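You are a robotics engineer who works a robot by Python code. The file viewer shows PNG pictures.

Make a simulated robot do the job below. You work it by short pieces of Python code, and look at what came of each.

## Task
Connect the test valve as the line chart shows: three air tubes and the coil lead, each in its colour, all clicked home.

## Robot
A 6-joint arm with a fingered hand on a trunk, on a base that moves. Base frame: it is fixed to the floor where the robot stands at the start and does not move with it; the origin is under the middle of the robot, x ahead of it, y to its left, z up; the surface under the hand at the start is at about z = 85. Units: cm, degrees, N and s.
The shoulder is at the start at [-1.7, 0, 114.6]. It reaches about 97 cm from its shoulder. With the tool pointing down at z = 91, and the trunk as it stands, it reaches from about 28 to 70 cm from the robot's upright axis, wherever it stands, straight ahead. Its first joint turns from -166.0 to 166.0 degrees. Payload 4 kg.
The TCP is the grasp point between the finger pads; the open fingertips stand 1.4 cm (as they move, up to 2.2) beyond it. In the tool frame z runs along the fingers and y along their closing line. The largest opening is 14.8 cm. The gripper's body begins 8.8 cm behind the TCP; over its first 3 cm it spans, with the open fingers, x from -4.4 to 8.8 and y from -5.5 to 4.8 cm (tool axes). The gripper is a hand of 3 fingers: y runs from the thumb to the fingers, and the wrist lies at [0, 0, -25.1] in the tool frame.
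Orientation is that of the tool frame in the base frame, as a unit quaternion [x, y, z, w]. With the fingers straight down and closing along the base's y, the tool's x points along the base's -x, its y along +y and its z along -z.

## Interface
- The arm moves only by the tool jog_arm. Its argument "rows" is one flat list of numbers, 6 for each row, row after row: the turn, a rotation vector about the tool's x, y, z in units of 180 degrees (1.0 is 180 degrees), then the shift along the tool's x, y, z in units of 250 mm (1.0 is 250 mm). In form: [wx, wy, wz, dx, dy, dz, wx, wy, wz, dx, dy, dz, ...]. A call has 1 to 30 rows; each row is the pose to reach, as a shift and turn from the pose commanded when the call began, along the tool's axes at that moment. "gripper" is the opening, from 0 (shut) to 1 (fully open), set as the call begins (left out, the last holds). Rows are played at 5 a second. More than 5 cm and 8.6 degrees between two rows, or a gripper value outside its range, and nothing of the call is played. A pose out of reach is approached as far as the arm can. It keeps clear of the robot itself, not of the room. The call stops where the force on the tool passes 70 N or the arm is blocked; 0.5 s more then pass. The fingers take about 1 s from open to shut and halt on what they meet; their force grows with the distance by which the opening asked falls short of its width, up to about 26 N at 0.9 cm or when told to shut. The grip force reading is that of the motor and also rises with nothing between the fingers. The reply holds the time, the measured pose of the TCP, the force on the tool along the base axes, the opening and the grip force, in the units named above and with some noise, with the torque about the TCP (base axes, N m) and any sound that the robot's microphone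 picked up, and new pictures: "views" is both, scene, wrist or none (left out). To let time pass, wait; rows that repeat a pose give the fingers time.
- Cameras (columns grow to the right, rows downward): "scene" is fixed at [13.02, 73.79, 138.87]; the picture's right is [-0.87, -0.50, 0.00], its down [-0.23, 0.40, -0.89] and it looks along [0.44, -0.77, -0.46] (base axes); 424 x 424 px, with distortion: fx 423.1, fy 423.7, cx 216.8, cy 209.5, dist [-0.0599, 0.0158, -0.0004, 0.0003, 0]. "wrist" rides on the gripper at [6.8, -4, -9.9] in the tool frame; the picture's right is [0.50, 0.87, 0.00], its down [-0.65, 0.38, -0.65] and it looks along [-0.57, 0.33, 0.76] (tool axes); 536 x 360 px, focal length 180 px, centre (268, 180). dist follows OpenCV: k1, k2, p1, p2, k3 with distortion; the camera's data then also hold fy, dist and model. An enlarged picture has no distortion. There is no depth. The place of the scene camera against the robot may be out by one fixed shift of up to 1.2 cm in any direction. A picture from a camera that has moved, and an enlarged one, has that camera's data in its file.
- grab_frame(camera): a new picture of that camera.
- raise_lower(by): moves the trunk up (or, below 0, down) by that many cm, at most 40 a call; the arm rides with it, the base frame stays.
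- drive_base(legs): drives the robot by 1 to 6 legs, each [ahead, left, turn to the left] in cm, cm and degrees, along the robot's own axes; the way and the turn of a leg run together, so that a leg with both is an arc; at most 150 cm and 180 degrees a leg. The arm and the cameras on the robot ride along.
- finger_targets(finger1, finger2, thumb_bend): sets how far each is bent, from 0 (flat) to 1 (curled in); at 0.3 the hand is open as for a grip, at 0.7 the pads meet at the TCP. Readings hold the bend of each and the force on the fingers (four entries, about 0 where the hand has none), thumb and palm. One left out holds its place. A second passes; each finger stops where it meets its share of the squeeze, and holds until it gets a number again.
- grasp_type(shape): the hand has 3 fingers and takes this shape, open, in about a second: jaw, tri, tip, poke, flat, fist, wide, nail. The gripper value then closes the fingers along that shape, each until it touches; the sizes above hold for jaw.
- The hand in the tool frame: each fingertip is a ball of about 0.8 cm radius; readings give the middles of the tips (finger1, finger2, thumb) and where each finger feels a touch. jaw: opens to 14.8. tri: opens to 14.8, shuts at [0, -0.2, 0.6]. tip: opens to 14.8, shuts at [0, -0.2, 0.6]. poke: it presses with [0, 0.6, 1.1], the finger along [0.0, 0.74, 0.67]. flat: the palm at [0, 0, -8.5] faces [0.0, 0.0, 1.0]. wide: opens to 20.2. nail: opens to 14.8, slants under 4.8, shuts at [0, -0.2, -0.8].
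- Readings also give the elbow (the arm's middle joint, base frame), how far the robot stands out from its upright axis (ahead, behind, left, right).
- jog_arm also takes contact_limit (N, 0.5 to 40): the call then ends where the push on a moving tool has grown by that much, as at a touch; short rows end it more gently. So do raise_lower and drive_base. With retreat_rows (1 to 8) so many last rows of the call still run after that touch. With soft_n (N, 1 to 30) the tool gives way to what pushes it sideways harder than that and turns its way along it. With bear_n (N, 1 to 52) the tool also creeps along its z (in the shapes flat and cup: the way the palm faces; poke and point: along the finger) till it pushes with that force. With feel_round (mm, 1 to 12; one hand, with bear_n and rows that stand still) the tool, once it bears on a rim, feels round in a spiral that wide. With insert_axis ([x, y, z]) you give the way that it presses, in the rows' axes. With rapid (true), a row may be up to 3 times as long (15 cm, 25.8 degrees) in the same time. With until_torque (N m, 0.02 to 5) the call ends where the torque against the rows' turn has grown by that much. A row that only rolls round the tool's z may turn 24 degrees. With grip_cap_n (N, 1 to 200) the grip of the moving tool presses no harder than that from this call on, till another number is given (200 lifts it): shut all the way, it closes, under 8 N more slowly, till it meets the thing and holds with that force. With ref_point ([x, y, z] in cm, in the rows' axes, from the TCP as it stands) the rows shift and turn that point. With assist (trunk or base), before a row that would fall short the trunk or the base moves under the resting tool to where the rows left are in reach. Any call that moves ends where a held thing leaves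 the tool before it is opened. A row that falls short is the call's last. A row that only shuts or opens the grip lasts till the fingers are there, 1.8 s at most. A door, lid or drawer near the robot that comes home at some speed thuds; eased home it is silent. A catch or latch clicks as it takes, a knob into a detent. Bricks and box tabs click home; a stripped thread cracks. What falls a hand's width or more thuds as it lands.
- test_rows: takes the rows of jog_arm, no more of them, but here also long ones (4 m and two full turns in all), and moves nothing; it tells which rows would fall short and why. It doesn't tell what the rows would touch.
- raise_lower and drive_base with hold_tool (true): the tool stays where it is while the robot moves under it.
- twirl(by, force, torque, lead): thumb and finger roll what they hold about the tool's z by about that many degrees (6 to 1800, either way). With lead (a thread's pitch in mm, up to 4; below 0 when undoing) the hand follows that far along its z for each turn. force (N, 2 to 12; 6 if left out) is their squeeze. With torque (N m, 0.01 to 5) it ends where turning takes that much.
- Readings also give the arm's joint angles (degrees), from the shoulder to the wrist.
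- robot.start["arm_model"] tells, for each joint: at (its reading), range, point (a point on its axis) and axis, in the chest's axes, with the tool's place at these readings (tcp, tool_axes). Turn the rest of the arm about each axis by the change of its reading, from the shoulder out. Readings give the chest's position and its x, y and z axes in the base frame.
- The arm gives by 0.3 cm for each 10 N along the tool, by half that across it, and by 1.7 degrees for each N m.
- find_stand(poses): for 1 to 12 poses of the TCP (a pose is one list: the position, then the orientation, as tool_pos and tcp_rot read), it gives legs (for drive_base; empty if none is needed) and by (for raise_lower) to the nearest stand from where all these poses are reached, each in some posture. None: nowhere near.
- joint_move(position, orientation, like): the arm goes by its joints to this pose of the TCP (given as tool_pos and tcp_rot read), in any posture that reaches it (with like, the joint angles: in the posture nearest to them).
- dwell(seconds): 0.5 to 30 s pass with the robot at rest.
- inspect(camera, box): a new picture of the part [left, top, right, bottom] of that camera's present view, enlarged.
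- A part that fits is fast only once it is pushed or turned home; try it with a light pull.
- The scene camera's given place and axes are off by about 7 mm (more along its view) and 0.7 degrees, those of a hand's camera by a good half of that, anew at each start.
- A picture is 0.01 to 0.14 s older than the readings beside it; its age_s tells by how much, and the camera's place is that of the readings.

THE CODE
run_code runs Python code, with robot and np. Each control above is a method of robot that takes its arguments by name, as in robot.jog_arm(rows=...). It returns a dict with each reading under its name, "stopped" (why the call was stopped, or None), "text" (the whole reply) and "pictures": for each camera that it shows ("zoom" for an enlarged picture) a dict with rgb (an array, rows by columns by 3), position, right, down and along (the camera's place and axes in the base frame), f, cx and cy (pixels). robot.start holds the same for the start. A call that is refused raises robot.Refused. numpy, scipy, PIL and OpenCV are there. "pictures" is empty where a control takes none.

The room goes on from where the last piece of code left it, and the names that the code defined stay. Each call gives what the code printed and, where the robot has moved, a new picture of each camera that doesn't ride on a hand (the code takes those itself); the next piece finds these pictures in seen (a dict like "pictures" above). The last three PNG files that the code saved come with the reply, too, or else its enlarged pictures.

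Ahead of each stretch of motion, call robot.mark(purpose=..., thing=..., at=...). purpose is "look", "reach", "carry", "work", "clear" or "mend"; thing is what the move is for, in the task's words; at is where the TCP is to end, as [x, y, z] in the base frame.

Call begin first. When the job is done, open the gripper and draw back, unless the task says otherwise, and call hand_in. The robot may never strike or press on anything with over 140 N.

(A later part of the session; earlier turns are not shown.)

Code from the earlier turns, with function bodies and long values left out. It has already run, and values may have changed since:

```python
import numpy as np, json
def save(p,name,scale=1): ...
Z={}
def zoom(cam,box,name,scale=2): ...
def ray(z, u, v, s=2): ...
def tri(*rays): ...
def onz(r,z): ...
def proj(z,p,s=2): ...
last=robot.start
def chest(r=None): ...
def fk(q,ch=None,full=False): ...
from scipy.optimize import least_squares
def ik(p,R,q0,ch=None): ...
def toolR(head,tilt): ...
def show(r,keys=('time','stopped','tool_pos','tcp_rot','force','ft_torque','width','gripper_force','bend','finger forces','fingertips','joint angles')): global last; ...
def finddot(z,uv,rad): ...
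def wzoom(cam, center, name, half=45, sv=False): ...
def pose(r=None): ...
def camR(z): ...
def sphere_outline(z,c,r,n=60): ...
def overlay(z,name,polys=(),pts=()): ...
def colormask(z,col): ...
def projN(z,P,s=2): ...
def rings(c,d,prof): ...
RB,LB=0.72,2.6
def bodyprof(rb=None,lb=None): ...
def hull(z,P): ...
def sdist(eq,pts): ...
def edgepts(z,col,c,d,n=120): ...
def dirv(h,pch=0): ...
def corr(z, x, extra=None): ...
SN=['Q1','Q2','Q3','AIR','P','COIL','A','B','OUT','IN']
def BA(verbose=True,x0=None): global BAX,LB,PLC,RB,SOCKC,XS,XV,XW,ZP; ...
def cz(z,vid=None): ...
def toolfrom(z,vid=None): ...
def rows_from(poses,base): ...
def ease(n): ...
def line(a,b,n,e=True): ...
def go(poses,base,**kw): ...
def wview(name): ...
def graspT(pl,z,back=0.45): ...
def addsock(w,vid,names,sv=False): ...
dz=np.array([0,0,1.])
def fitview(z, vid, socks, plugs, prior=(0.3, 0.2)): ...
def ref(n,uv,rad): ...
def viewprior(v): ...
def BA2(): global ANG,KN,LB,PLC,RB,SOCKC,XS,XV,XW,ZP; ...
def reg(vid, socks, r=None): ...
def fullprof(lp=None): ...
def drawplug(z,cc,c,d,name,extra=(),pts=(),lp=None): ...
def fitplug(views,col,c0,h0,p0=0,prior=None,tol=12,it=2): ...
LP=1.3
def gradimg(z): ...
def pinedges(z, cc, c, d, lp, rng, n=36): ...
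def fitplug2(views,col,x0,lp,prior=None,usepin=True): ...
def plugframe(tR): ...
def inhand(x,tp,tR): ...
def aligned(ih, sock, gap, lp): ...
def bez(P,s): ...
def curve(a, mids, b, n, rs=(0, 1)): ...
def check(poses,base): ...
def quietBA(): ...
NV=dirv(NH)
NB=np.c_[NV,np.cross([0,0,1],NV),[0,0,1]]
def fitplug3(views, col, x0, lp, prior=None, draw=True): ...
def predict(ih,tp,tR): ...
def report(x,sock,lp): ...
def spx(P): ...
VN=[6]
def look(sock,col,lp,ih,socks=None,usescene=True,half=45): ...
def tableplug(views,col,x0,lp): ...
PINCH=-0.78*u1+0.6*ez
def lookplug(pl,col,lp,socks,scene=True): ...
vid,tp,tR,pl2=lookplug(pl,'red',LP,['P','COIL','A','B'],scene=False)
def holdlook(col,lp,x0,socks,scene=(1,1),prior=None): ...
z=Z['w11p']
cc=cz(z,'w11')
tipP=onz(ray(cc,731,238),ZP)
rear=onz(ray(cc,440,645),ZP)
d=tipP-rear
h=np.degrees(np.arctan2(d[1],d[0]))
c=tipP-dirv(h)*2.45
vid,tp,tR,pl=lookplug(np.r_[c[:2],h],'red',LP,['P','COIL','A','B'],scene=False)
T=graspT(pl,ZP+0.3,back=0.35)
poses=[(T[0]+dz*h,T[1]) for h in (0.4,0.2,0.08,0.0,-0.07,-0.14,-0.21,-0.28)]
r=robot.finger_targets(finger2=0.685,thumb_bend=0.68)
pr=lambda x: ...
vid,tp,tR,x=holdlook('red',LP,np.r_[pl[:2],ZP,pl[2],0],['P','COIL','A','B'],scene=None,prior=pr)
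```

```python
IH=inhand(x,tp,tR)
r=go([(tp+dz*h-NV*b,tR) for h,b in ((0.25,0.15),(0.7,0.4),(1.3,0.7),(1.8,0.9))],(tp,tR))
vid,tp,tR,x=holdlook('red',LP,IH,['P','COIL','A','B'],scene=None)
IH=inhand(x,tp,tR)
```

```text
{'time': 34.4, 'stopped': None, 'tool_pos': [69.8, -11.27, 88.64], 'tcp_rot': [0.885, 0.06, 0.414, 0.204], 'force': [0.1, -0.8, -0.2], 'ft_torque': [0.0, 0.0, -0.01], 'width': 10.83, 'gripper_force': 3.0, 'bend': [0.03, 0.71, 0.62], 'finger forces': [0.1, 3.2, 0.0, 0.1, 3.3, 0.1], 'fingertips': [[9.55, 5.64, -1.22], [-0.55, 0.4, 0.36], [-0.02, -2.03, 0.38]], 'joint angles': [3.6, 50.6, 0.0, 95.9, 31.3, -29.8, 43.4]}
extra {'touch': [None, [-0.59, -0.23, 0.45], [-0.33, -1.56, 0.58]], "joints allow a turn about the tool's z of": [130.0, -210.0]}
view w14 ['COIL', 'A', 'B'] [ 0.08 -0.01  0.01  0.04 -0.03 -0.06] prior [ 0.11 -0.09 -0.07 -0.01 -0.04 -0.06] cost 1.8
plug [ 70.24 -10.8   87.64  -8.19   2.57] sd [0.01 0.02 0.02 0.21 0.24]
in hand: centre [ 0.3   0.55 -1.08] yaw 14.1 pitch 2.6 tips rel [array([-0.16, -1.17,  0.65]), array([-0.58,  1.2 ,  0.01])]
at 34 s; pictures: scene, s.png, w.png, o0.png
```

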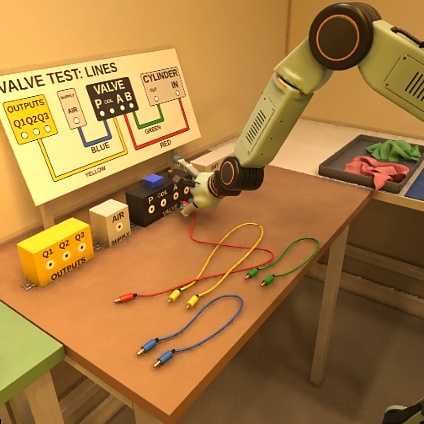

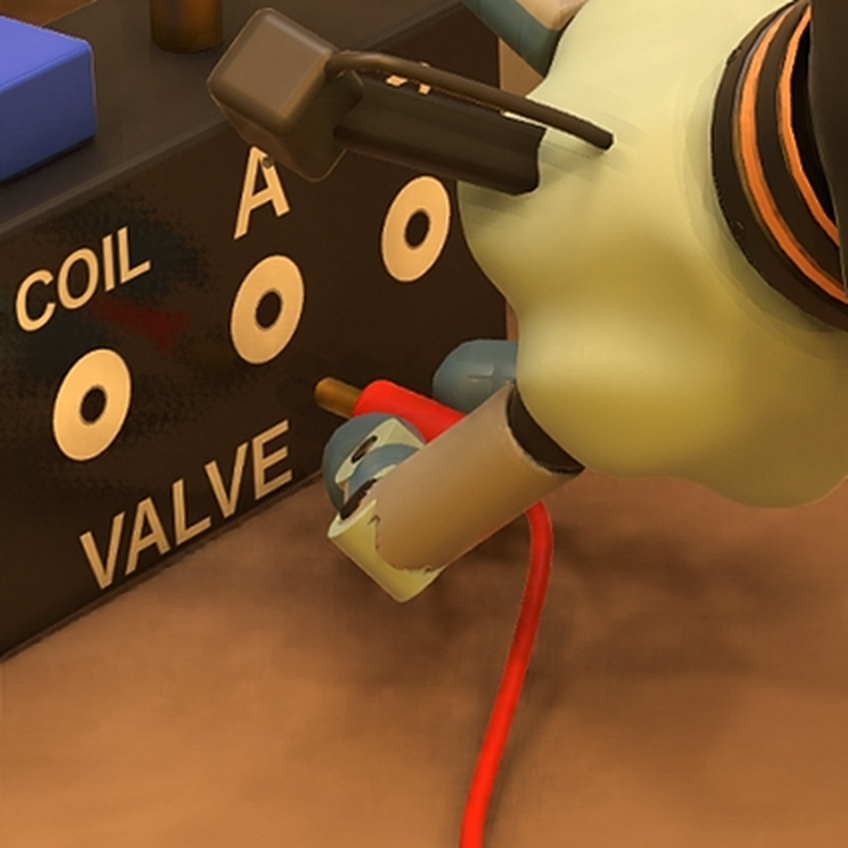

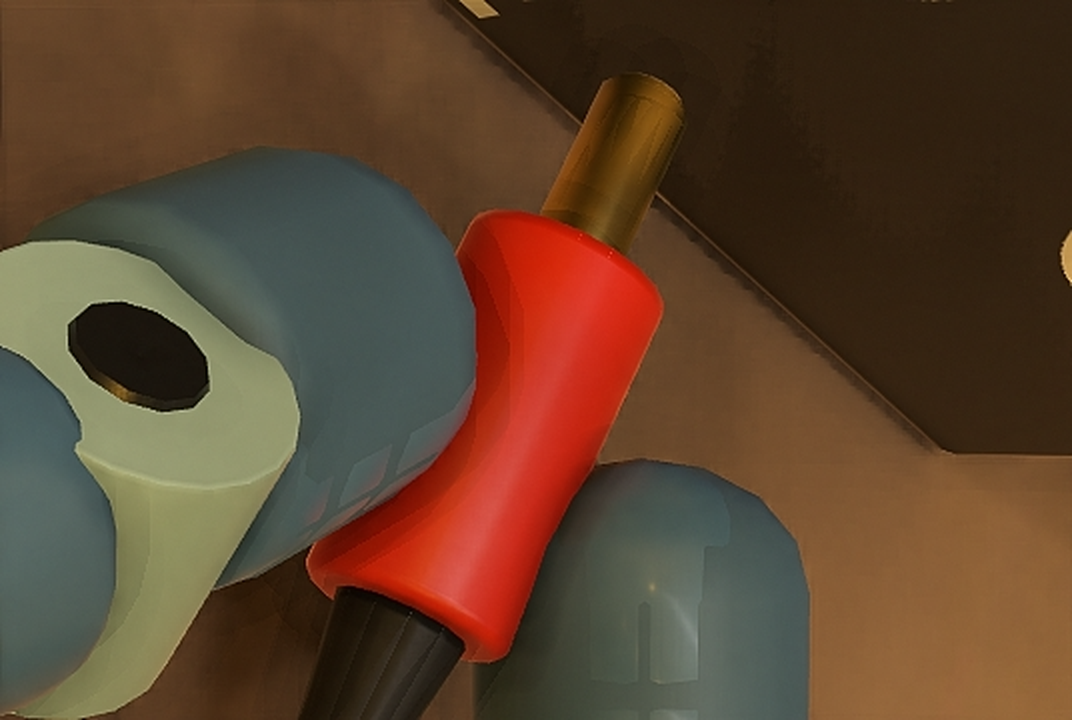

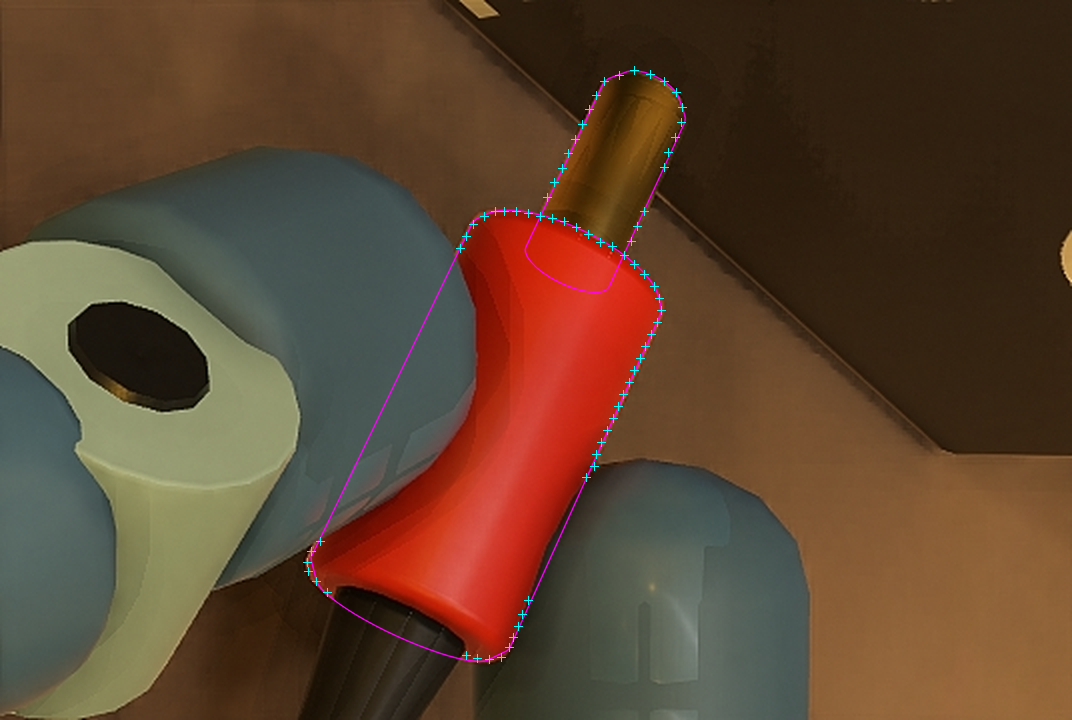

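```python
vw=(Z[vid+'p'],cz(Z[vid+'p'],vid),1,1);vs=(Z[vid+'s'],cz(Z[vid+'s']),1,1)
x,sd=fitplug3([vw,vs],'red',x,LP,draw=False);print(x,sd);IH=inhand(x,tp,tR)
T=aligned(IH,'A',0.45,LP)
robot.mark(purpose='carry',thing='red air tube, first plug, to valve A',at=[float(v) for v in T[0]])
r=go(curve((tp,tR),[T[0]-NV*0.7],T,5),(tp,tR))
vid,tp,tR,x0,vw,vs=look('A','red',LP,IH);vs=vs[:2]+(1,1)
x,sd=fitplug3([vw,vs],'red',x0,LP);report(x,'A',LP);print(sd)
```

```text
[ 70.24 -10.79  87.65  -8.31   2.44] [0.01 0.01 0.01 0.18 0.21]
{'time': 35.8, 'stopped': None, 'tool_pos': [70.42, -11.14, 90.29], 'tcp_rot': [0.892, 0.081, 0.4, 0.193], 'force': [0.4, -0.8, 0.8], 'ft_torque': [-0.01, 0.0, 0.0], 'width': 10.83, 'gripper_force': 3.0, 'bend': [0.03, 0.71, 0.62], 'finger forces': [0.1, 3.2, 0.0, 0.0, 3.4, 0.1], 'fingertips': [[9.55, 5.64, -1.22], [-0.55, 0.4, 0.36], [-0.02, -2.03, 0.38]], 'joint angles': [4.5, 48.4, 0.0, 94.7, 31.6, -24.1, 40.1]}
extra {'touch': [None, [-0.62, -0.16, 0.46], [-0.31, -1.44, 0.5]], "joints allow a turn about the tool's z of": [130.0, -210.0]}
view w15 ['COIL', 'A', 'B'] [ 0.05 -0.01 -0.1  -0.05 -0.01 -0.1 ] prior [ 0.07 -0.01 -0.15 -0.2  -0.01 -0.16] cost 2.2
predicted: tip rel [-0.44 -0.04  0.  ] front rel [-1.74 -0.04  0.  ] yaw -0.1 pitch 0.1
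tip rel [-0.43  0.1   0.23] front rel [-1.72  0.02  0.09] yaw 3.7 pitch 5.8
[0.01 0.01 0.01 0.31 0.38]
at 36 s; pictures: scene, o0.png, o1.png
```

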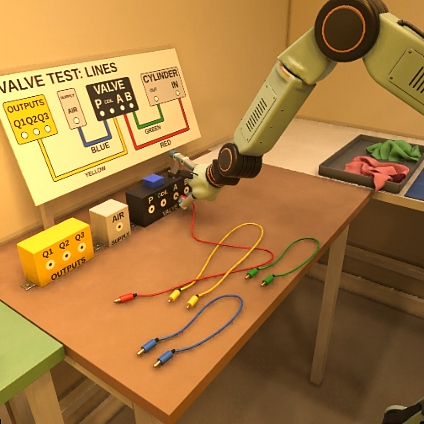

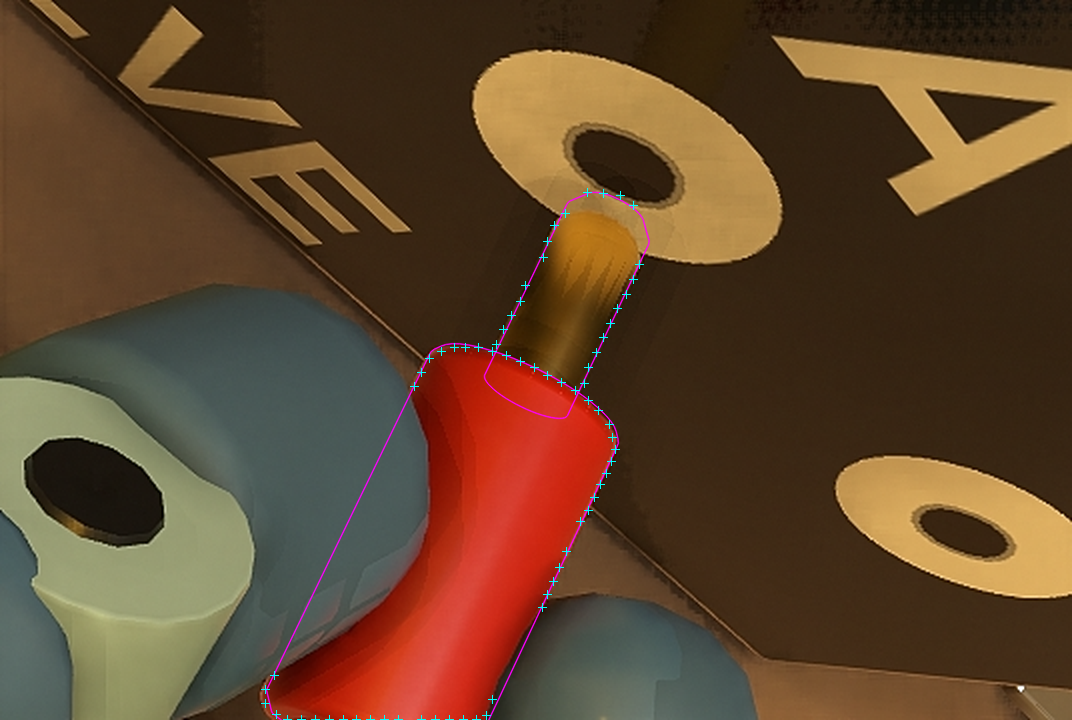

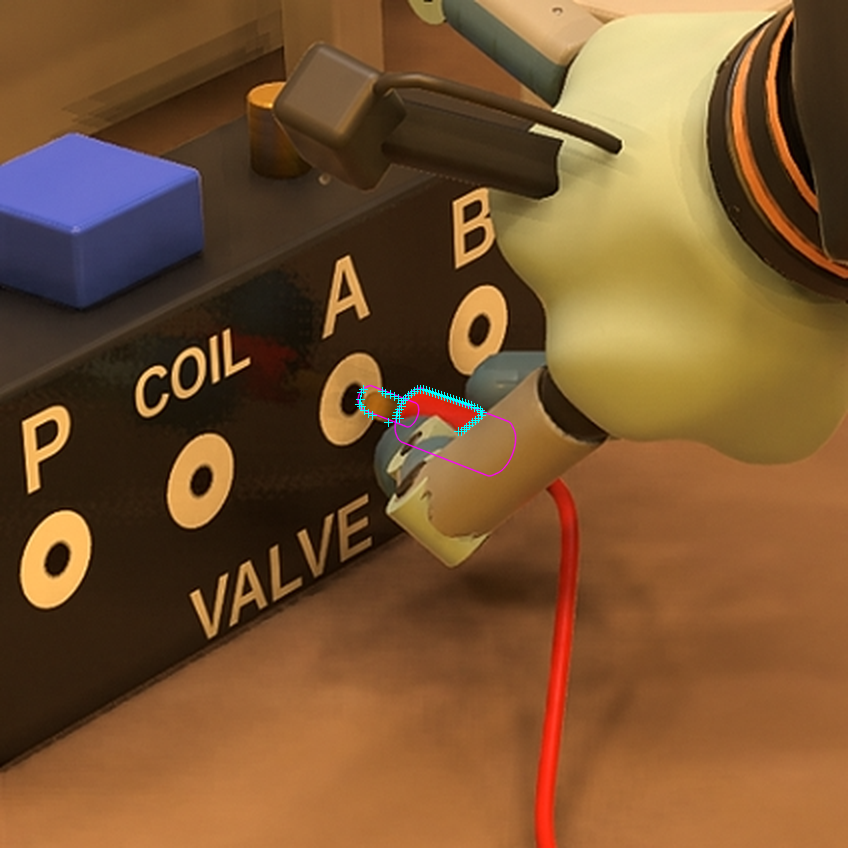

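```python
def fitplug4(views,col,x0,lp,prior=None,draw=True,gates=(10,5,3,2.5)):
    x=np.array(x0,float);E=[]
    for z,cc,ub,up in views:
        q=np.zeros((0,2))
        if ub:
            try:
                q=edgepts(z,col,x[:3],dirv(x[3],x[4]),220);H,W=z['rgb'].shape[:2]
                q=q[(q[:,0]>4)&(q[:,1]>4)&(q[:,0]<2*W-5)&(q[:,1]<2*H-5)]
            except Exception as e: print('no body edges',z['cam'])
        E.append(q)
    for g in gates:
        d=dirv(x[3],x[4]);Q=[];PE=[]
        for (z,cc,ub,up),q in zip(views,E):
            gg=g if z['cam']=='wrist' else max(2,g*0.5)
            if len(q): _,eq=hull(cc,rings(x[:3],d,bodyprof()));q=q[np.abs(sdist(eq,q)+0.5)<gg]
            Q.append(q);PE.append(pinedges(z,cc,x[:3],d,lp,max(3,min(gg,7))) if up else np.zeros((0,2)))
        cs=max(1.2,g/3)
        def f(x):
            res=[];d=dirv(x[3],x[4])
            for (z,cc,ub,up),q,pe in zip(views,Q,PE):
                if len(q): _,eq=hull(cc,rings(x[:3],d,bodyprof()));e=sdist(eq,q)+0.5;res.append(np.sign(e)*np.sqrt(2*np.log1p((e/cs)**2))*0.35)
                if len(pe): _,eq=hull(cc,rings(x[:3],d,fullprof(lp)));e=sdist(eq,pe);res.append(np.sign(e)*np.sqrt(2*np.log1p((e/cs)**2))*0.6)
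            if prior: res.append(prior(x))
            return np.concatenate(res)
        s=least_squares(f,x,x_scale=[0.1,0.1,0.1,2,2]);x=s.x
    sd=np.sqrt(np.diag(np.linalg.pinv(s.jac.T@s.jac)))
    if draw:
        for j,((z,cc,ub,up),q,pe) in enumerate(zip(views,Q,PE)): drawplug(z,cc,x[:3],dirv(x[3],x[4]),'o%d.png'%j,pts=np.vstack([q[::4],pe]),lp=lp)
    return x,sd
def look(sock,col,lp,ih,socks=None,half=50):
    VN[0]+=1;vid='w%d'%VN[0];w=wview(vid)
    i=SN.index(sock);obs=reg(vid,socks or SN[max(0,i-2):i+3])
    tp,tR=toolfrom(w,vid);x0=predict(ih,tp,tR)
    z=wzoom('wrist',proj(cz(w,vid),x0[:3]+dirv(x0[3],x0[4])*0.9,1),vid+'p',half=half)
    zs=wzoom('scene',spx(SOCKC[sock]-NV*2),vid+'s',half=24)
    print('predicted:',end=' ');report(x0,sock,lp)
    return vid,tp,tR,x0,(z,cz(z,vid),1,1),(zs,cz(zs),1,1)
vid,tp,tR,x0,vw,vs=look('A','red',LP,IH)
x,sd=fitplug4([vw],'red',x0,LP,draw=False);report(x,'A',LP);print(sd)
x,sd=fitplug4([vw,vs],'red',x0,LP);report(x,'A',LP);print(sd)
```

```text
view w16 ['COIL', 'A', 'B'] [ 0.05 -0.01 -0.1  -0.05 -0.01 -0.1 ] prior [ 0.07 -0.01 -0.15 -0.2  -0.01 -0.16] cost 2.3
predicted: tip rel [-0.45 -0.04  0.  ] front rel [-1.75 -0.04  0.  ] yaw -0.1 pitch 0.1
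tip rel [-0.47 -0.02  0.07] front rel [-1.77 -0.    0.07] yaw -0.7 pitch 0.1
[0.01 0.02 0.02 0.25 0.3 ]
tip rel [-0.45 -0.05  0.03] front rel [-1.75 -0.04  0.02] yaw -0.5 pitch 0.3
[0.   0.01 0.01 0.21 0.24]
at 36 s; pictures: o0.png, o1.png
```

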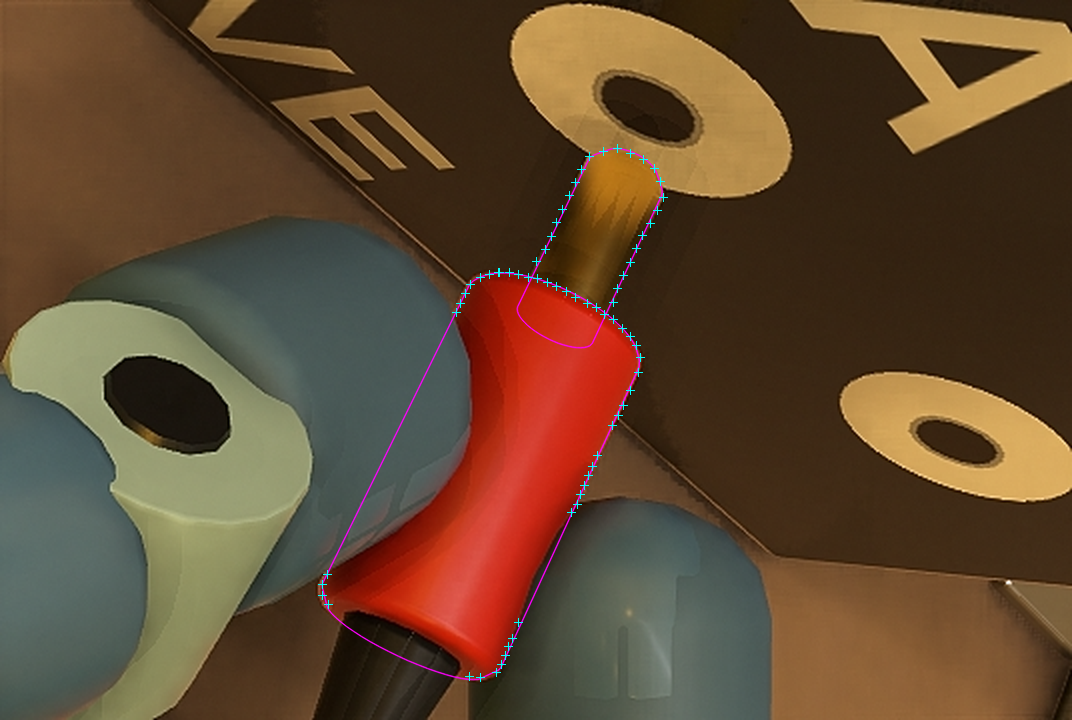

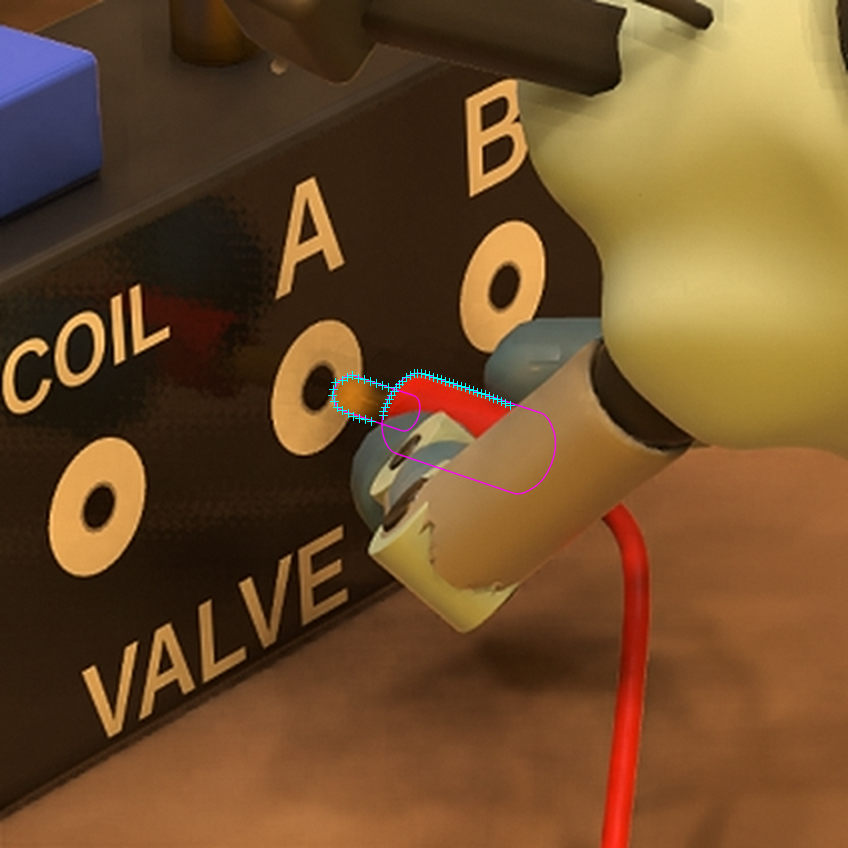

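```python
IH=inhand(x,tp,tR)
robot.mark(purpose='work',thing='red air tube, first plug, into valve A',at=[float(v) for v in tp+NV*1.75])
def step(fw,lat=0,up=0,rate=0.1,hold=3,limit=2.0,col='red',sock='A',lp=None):
    global tp,tR,vid,x,vw,vs
    lp=lp or LP
    n=max(1,int(round(fw/rate)));P=[(tp+NB@np.array([fw*(i+1)/n,lat*min(1,(i+1)/2),up*min(1,(i+1)/2)]),tR) for i in range(n)]
    r=go(P+[P[-1]]*hold,(tp,tR),contact_limit=limit)
    if 'mean force' in r: print('mean force (socket axes)',NB.T@np.array(r['mean force']))
    vid,tp,tR,x0,vw,vs=look(sock,col,lp,IH)
    tipd=(NB.T@(x0[:3]-SOCKC[sock]))[0]+LB/2+lp
    if tipd>-0.25: vw=vw[:3]+(0,);vs=vs[:3]+(0,)
    x,sd=fitplug4([vw,vs],col,x0,lp,gates=(20,10,5,3,2.5));report(x,sock,lp);print(sd)
    return r
r=step(0.6,0.05,-0.04)
```

```text
{'time': 37.8, 'stopped': None, 'tool_pos': [71.03, -11.12, 90.36], 'tcp_rot': [0.892, 0.081, 0.4, 0.193], 'force': [-0.2, 0.1, -0.1], 'ft_torque': [0.01, 0.0, -0.01], 'width': 10.83, 'gripper_force': 3.3, 'bend': [0.03, 0.71, 0.62], 'finger forces': [0.0, 3.2, 0.0, 0.1, 3.3, 0.1], 'fingertips': [[9.55, 5.64, -1.22], [-0.55, 0.4, 0.36], [-0.02, -2.03, 0.38]], 'joint angles': [4.4, 48.9, 0.0, 93.4, 32.7, -23.4, 39.0]}
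extra {'mean force': [0.26, 0.65, -0.26], 'touch': [None, [-0.61, -0.25, 0.55], [-0.24, -1.51, 0.6]], "joints allow a turn about the tool's z of": [130.0, -210.0]}
mean force (socket axes) [ 0.19  0.67 -0.26]
view w17 ['COIL', 'A', 'B'] [ 0.29  0.1  -0.44 -0.37  0.06 -0.46] prior [ 0.15  0.06 -0.08 -0.11  0.03 -0.04] cost 793.7
predicted: tip rel [ 0.26 -0.02 -0.27] front rel [-1.04  0.01 -0.28] yaw -1.0 pitch 0.3
tip rel [ 0.25  0.08 -0.12] front rel [-1.05  0.06 -0.2 ] yaw 1.2 pitch 3.7
[0.01 0.01 0.02 0.59 0.72]
at 38 s; pictures: scene, o0.png, o1.png
```

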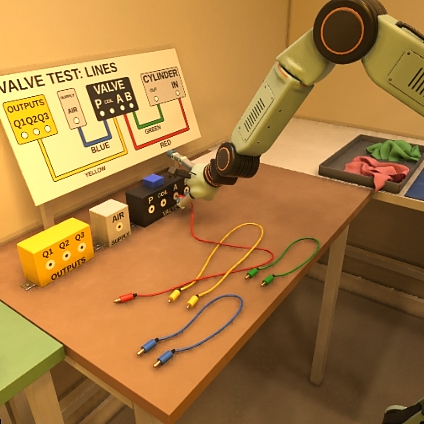

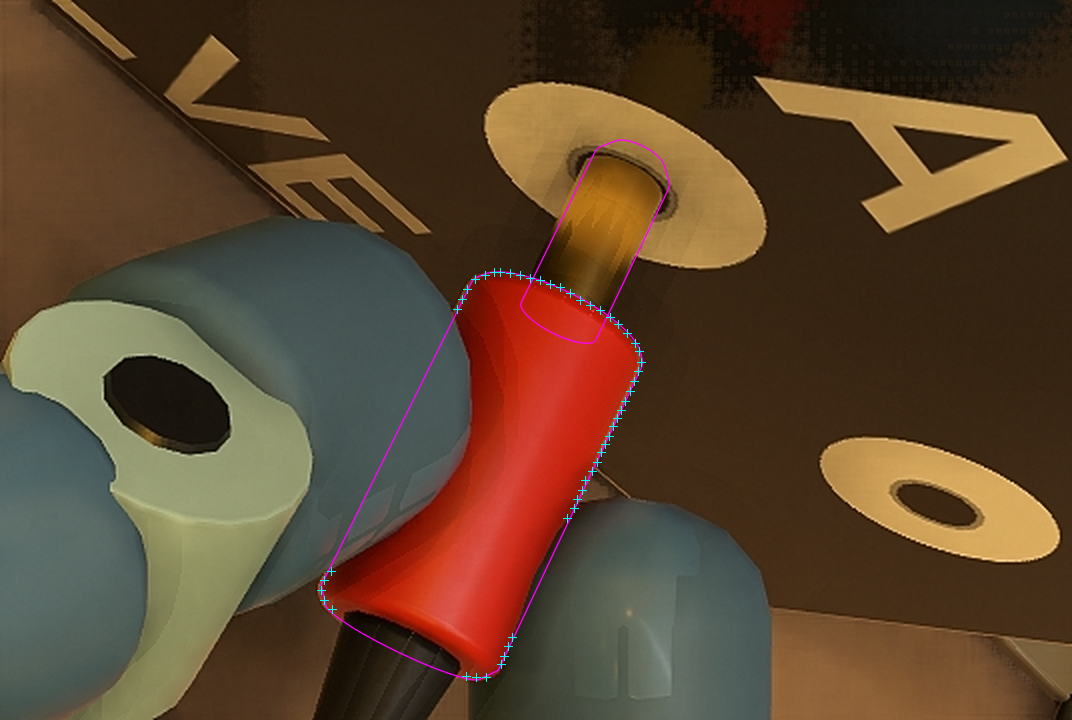

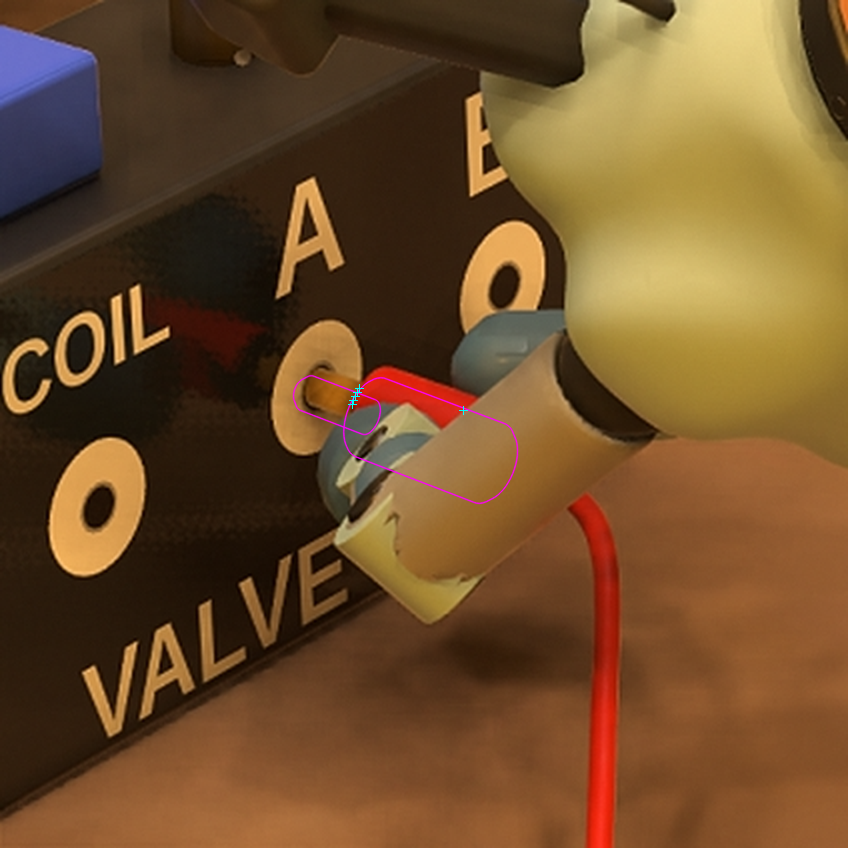

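```python
def look(sock,col,lp,ih,socks=None,half=50):
    VN[0]+=1;vid='w%d'%VN[0];w=wview(vid)
    i=SN.index(sock);socks=socks or [s for s in SN[max(0,i-2):i+3] if s not in USED]
    obs=reg(vid,socks)
    tp,tR=toolfrom(w,vid);x0=predict(ih,tp,tR)
    z=wzoom('wrist',proj(cz(w,vid),x0[:3]+dirv(x0[3],x0[4])*0.9,1),vid+'p',half=half)
    zs=wzoom('scene',spx(SOCKC[sock]-NV*2),vid+'s',half=24)
    print('predicted:',end=' ');report(x0,sock,lp)
    return vid,tp,tR,x0,(z,cz(z,vid),1,1),(zs,cz(zs),1,1)
USED={'A'}
vid,tp,tR,x0,vw,vs=look('A','red',LP,IH)
r=step(0.3,0,0,rate=0.075)
```

```text
view w18 ['COIL', 'B'] [ 0.09  0.06 -0.09 -0.02  0.02 -0.03] prior [ 0.15  0.06 -0.08 -0.11  0.03 -0.04] cost 1.1
predicted: tip rel [0.12 0.04 0.04] front rel [-1.18  0.05  0.03] yaw -0.5 pitch 0.3
{'time': 39.4, 'stopped': None, 'tool_pos': [71.17, -11.21, 90.23], 'tcp_rot': [0.892, 0.081, 0.4, 0.193], 'force': [-1.9, 0.2, -0.7], 'ft_torque': [-0.02, 0.05, 0.02], 'width': 10.83, 'gripper_force': 3.1, 'bend': [0.03, 0.71, 0.62], 'finger forces': [0.1, 3.2, 0.0, 0.0, 3.5, 0.0], 'fingertips': [[9.55, 5.64, -1.22], [-0.57, 0.31, 0.39], [-0.02, -2.03, 0.38]], 'joint angles': [4.5, 49.1, 0.0, 92.8, 33.0, -23.0, 38.6]}
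extra {'mean force': [-1.67, 0.39, 0.01], 'touch': [None, [-0.67, -0.26, 0.54], [-0.26, -1.54, 0.68]], "joints allow a turn about the tool's z of": [130.0, -210.0]}
mean force (socket axes) [-1.7   0.22  0.01]
view w19 ['COIL', 'B'] [ 0.2   0.01 -0.23 -0.07 -0.02 -0.05] prior [ 0.2  -0.01 -0.37 -0.2  -0.01 -0.11] cost 4.7
predicted: tip rel [ 0.33 -0.02  0.06] front rel [-0.97 -0.01  0.06] yaw -0.5 pitch 0.3
tip rel [0.31 0.02 0.07] front rel [-0.99 -0.    0.04] yaw 1.2 pitch 1.6
[0.   0.01 0.01 0.52 0.6 ]
at 39 s; pictures: scene, o0.png, o1.png
```

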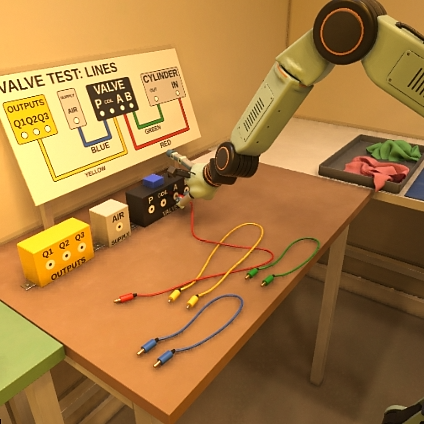

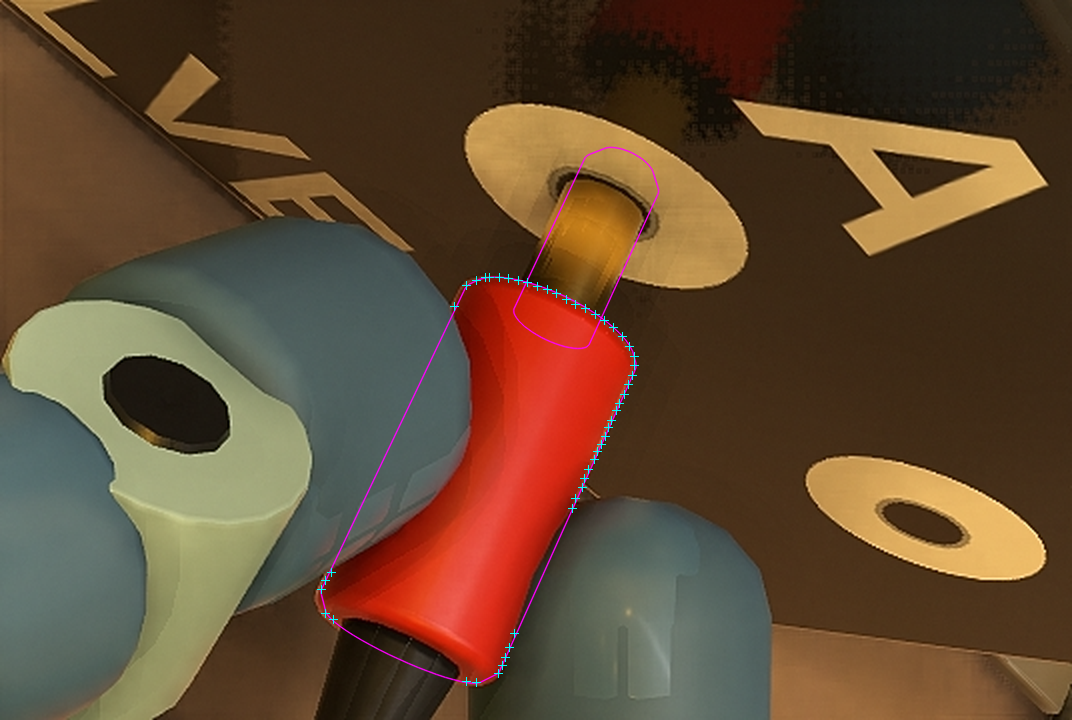

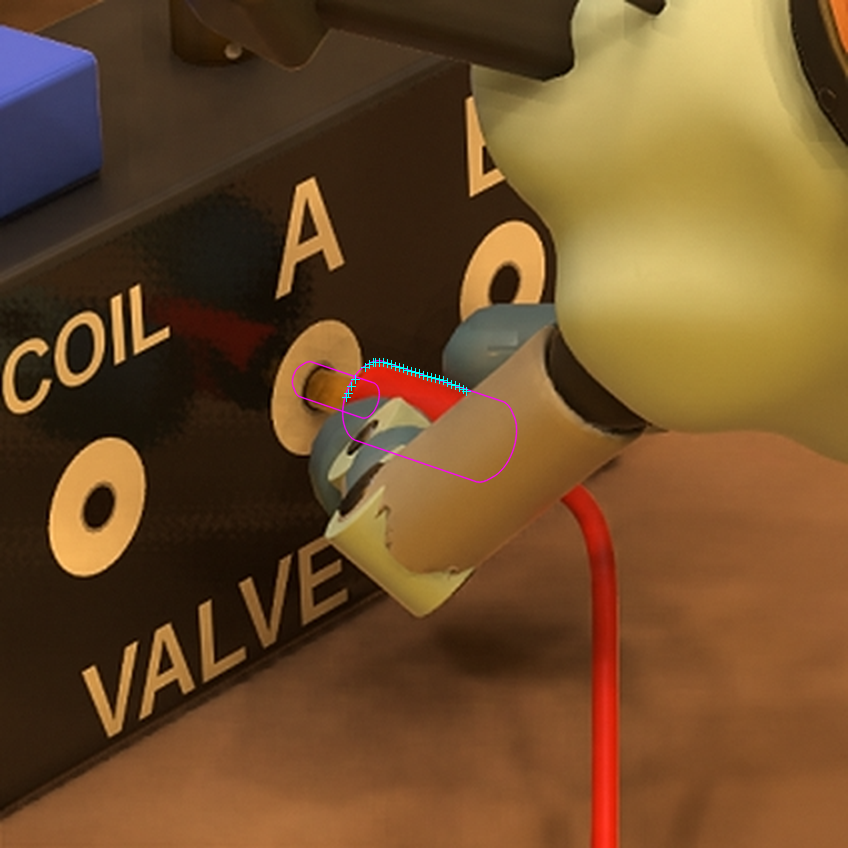

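```python
r=step(0.12,0,-0.07,rate=0.04,limit=3.0)
B=plugframe(tR);print('in hand',B.T@(x[:3]-tp),'was',B.T@tR@IH[0])
```

```text
{'time': 40.8, 'stopped': None, 'tool_pos': [71.29, -11.2, 90.22], 'tcp_rot': [0.893, 0.081, 0.4, 0.191], 'force': [-3.0, 0.7, 0.6], 'ft_torque': [0.01, 0.03, 0.03], 'width': 10.83, 'gripper_force': 3.3, 'bend': [0.03, 0.71, 0.62], 'finger forces': [0.0, 3.4, 0.1, 0.0, 3.7, 0.0], 'fingertips': [[9.55, 5.64, -1.22], [-0.57, 0.31, 0.39], [-0.02, -2.03, 0.38]], 'joint angles': [4.5, 49.3, 0.0, 92.5, 33.1, -22.9, 38.4]}
extra {'mean force': [-3.21, 0.75, -0.29], 'touch': [None, [-0.61, -0.3, 0.48], [-0.3, -1.53, 0.47]], "joints allow a turn about the tool's z of": [130.0, -210.0]}
mean force (socket axes) [-3.27  0.42 -0.29]
view w20 ['COIL', 'B'] [ 0.1  -0.   -0.02  0.    0.02 -0.03] prior [ 0.11  0.02 -0.15  0.03  0.08 -0.05] cost 1.4
predicted: tip rel [ 0.44 -0.03  0.03] front rel [-0.86 -0.02  0.02] yaw -0.4 pitch 0.3
tip rel [0.37 0.06 0.1 ] front rel [-0.93  0.01  0.04] yaw 1.8 pitch 3.0
[0.   0.01 0.01 0.46 0.54]
in hand [ 0.23  0.53 -1.1 ] was [ 0.28  0.56 -1.05]
at 41 s; pictures: scene, o0.png, o1.png
```

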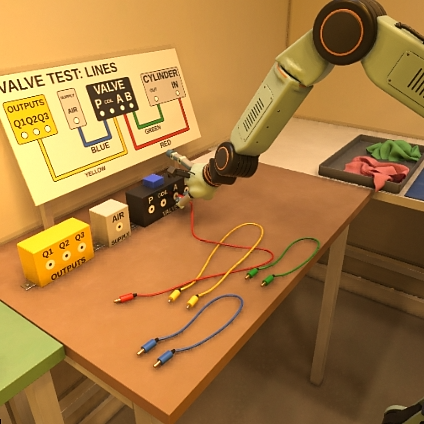

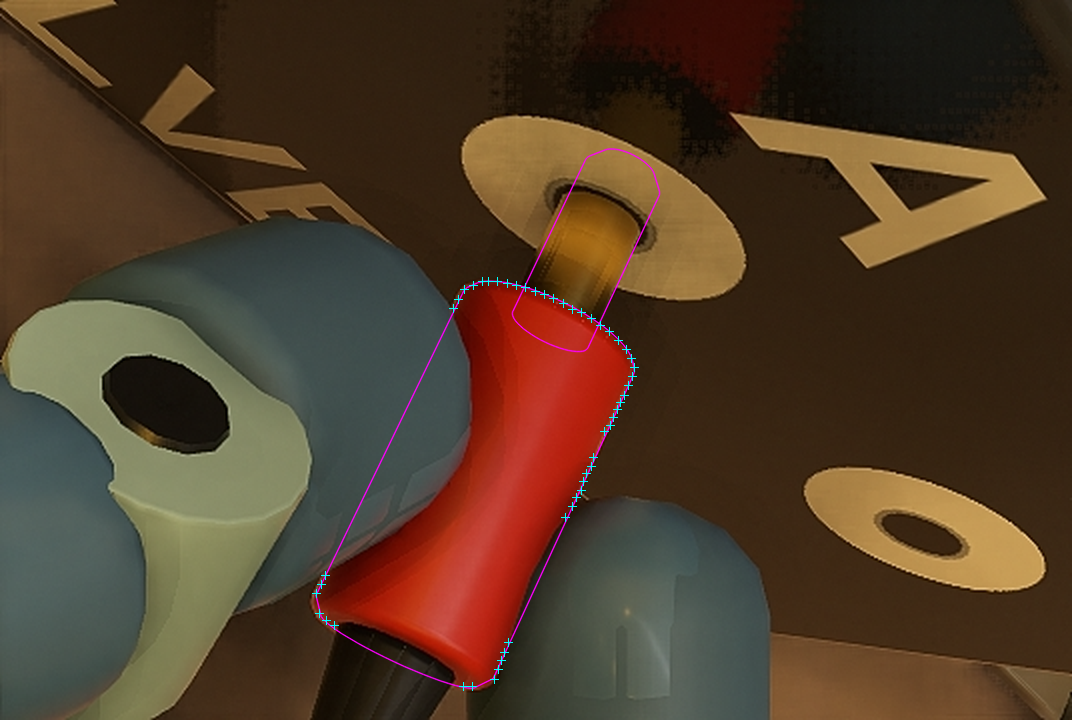

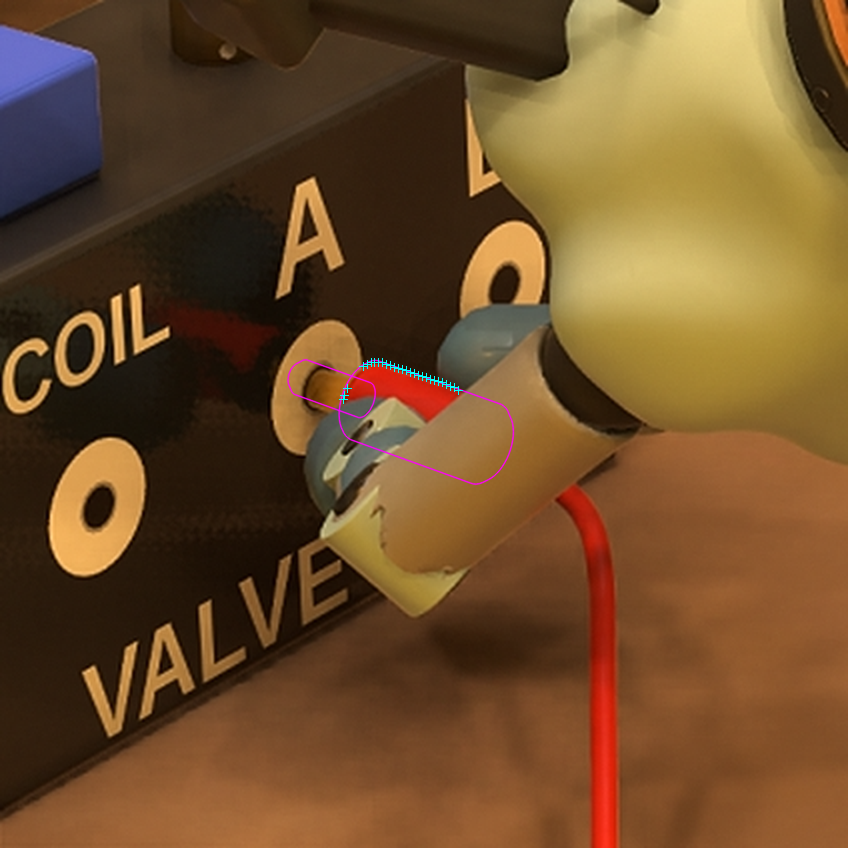

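```python
r=step(0.12,0,-0.03,rate=0.04,limit=3.0)
B=plugframe(tR);print('in hand',B.T@(x[:3]-tp),'was',B.T@tR@IH[0]);print(r['text'])
```

```text
{'time': 42.2, 'stopped': None, 'tool_pos': [71.53, -11.12, 90.15], 'tcp_rot': [0.893, 0.081, 0.4, 0.191], 'force': [-4.3, 1.7, 0.3], 'ft_torque': [-0.01, 0.03, 0.04], 'width': 10.82, 'gripper_force': 3.5, 'bend': [0.03, 0.71, 0.62], 'finger forces': [0.0, 3.3, 0.0, 0.0, 3.5, 0.0], 'fingertips': [[9.55, 5.64, -1.22], [-0.57, 0.31, 0.39], [-0.02, -2.03, 0.38]], 'joint angles': [4.4, 49.5, 0.0, 92.1, 33.5, -22.7, 38.1]}
extra {'mean force': [-3.52, 0.58, -0.05], 'touch': [None, [-0.61, -0.37, 0.4], [-0.31, -1.43, 0.54]], "joints allow a turn about the tool's z of": [130.0, -210.0]}
mean force (socket axes) [-3.56  0.22 -0.05]
view w21 ['COIL', 'B'] [ 0.06  0.03  0.01 -0.04 -0.01  0.03] prior [ 0.15  0.1  -0.1  -0.02 -0.03  0.04] cost 1.7
predicted: tip rel [ 0.61  0.02 -0.05] front rel [-0.69  0.03 -0.05] yaw -0.5 pitch 0.2
tip rel [0.45 0.04 0.09] front rel [-0.84  0.01 -0.05] yaw 1.4 pitch 6.0
[0.01 0.01 0.01 0.46 0.54]
in hand [ 0.17  0.47 -1.17] was [ 0.28  0.56 -1.05]
time: 42.2
tool_pos: [71.53, -11.12, 90.15]
tcp_rot: [0.893, 0.081, 0.4, 0.191]
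force: [-4.3, 1.7, 0.3]
mean force: [-3.52, 0.58, -0.05]
ft_torque: [-0.01, 0.03, 0.04]
width: 10.82
gripper_force: 3.5
shape: fingers
bend: [0.03, 0.71, 0.62]
finger forces: [0.0, 3.3, 0.0, 0.0, 3.5, 0.0]
fingertips: [[9.55, 5.64, -1.22], [-0.57, 0.31, 0.39], [-0.02, -2.03, 0.38]]
touch: [-, [-0.61, -0.37, 0.4], [-0.31, -1.43, 0.54]]
joint angles: [4.4, 49.5, 0.0, 92.1, 33.5, -22.7, 38.1]
elbow: [31.41, -2.37, 132.57]
joints allow a turn about the tool's z of: [130.0, -210.0]
trunk travel left (down, up): [-29.4, 2.3]
robot x, y, heading: [0.22, 0.36, -0.1]
stands out: [77.9, 26.2, 34.5, 26.0]
chest position: [-4.74, 0.18, 115.01]
chest axes: [[0.9942, 0.0, -0.1077], [0.0, 1.0, -0.0001], [0.1077, 0.0001, 0.9942]]
at 42 s; pictures: scene, o0.png, o1.png
```

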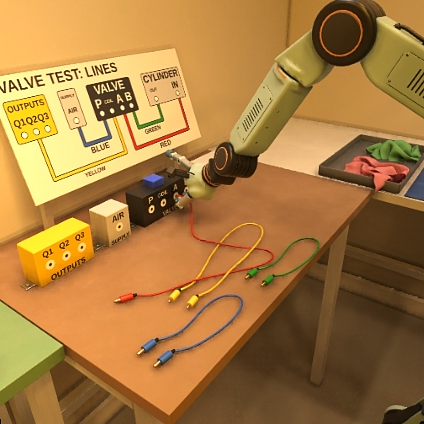

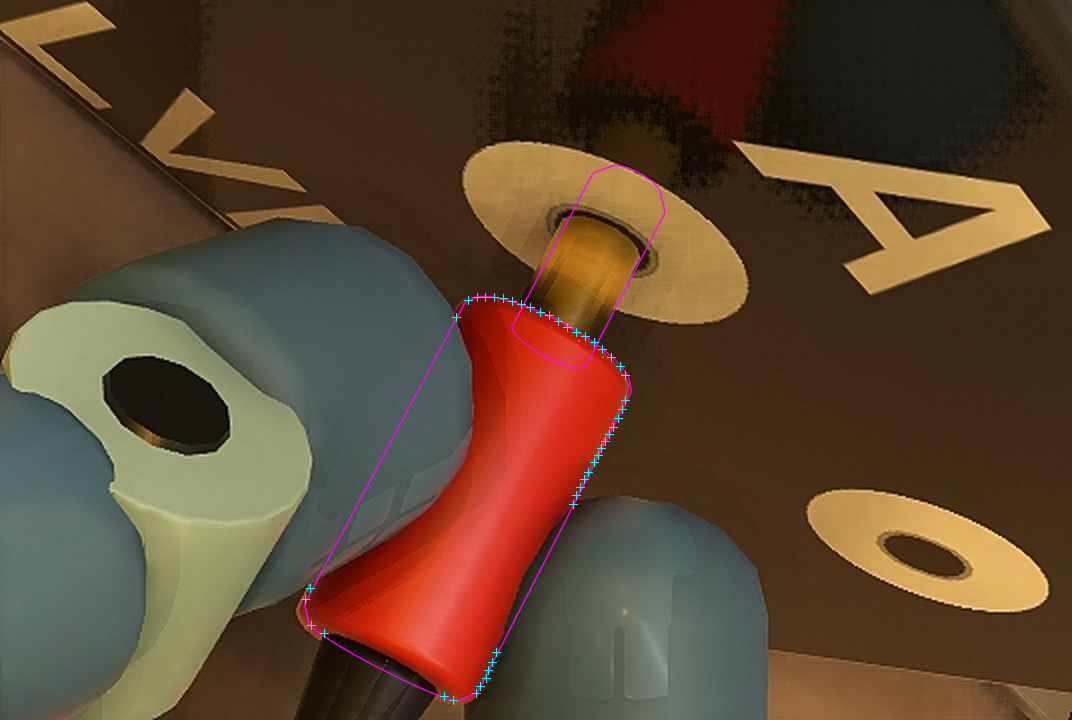

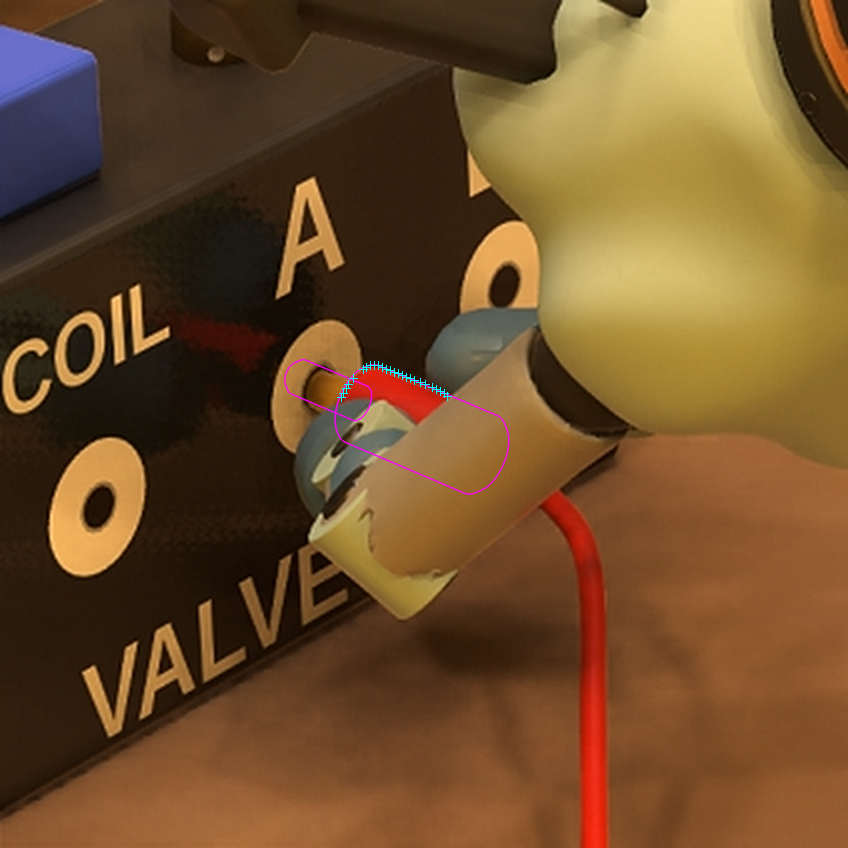

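```python
IH0=IH;IH=inhand(x,tp,tR)
P=[(tp-NV*s,tR) for s in (0.08,0.16,0.24,0.3,0.3,0.3,0.3)]
r=go(P,(tp,tR));print('mean force (socket axes)',NB.T@np.array(r['mean force']))
vid,tp,tR,x0,vw,vs=look('A','red',LP,IH)
x,sd=fitplug4([vw[:3]+(0,),vs[:3]+(0,)],'red',x0,LP,gates=(20,10,5,3,2.5));report(x,'A',LP)
B=plugframe(tR);print('in hand',B.T@(x[:3]-tp),'was',B.T@tR@IH[0])
```

```text
{'time': 43.7, 'stopped': None, 'tool_pos': [71.28, -11.16, 90.21], 'tcp_rot': [0.892, 0.081, 0.401, 0.192], 'force': [1.6, 0.9, 0.0], 'ft_torque': [0.01, -0.05, -0.01], 'width': 10.82, 'gripper_force': 3.2, 'bend': [0.03, 0.71, 0.62], 'finger forces': [0.0, 3.0, 0.1, 0.0, 3.5, 0.0], 'fingertips': [[9.55, 5.64, -1.22], [-0.53, 0.29, 0.33], [-0.02, -2.03, 0.38]], 'joint angles': [4.5, 49.3, 0.0, 92.5, 33.0, -23.0, 38.5]}
extra {'mean force': [0.97, 0.19, -0.26], 'touch': [None, [-0.56, -0.25, 0.49], [-0.26, -1.4, 0.5]], "joints allow a turn about the tool's z of": [130.0, -210.0]}
mean force (socket axes) [ 0.95  0.29 -0.26]
view w22 ['COIL', 'B'] [ 0.05  0.16 -0.02  0.   -0.07 -0.01] prior [ 0.03  0.24 -0.09 -0.   -0.15 -0.01] cost 1.8
predicted: tip rel [ 0.32 -0.02  0.1 ] front rel [-0.98 -0.06 -0.04] yaw 1.4 pitch 6.1
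tip rel [0.41 0.06 0.11] front rel [-0.89 -0.   -0.01] yaw 2.6 pitch 5.4
in hand [ 0.24  0.52 -1.13] was [ 0.17  0.47 -1.17]
at 44 s; pictures: scene, o0.png, o1.png
```

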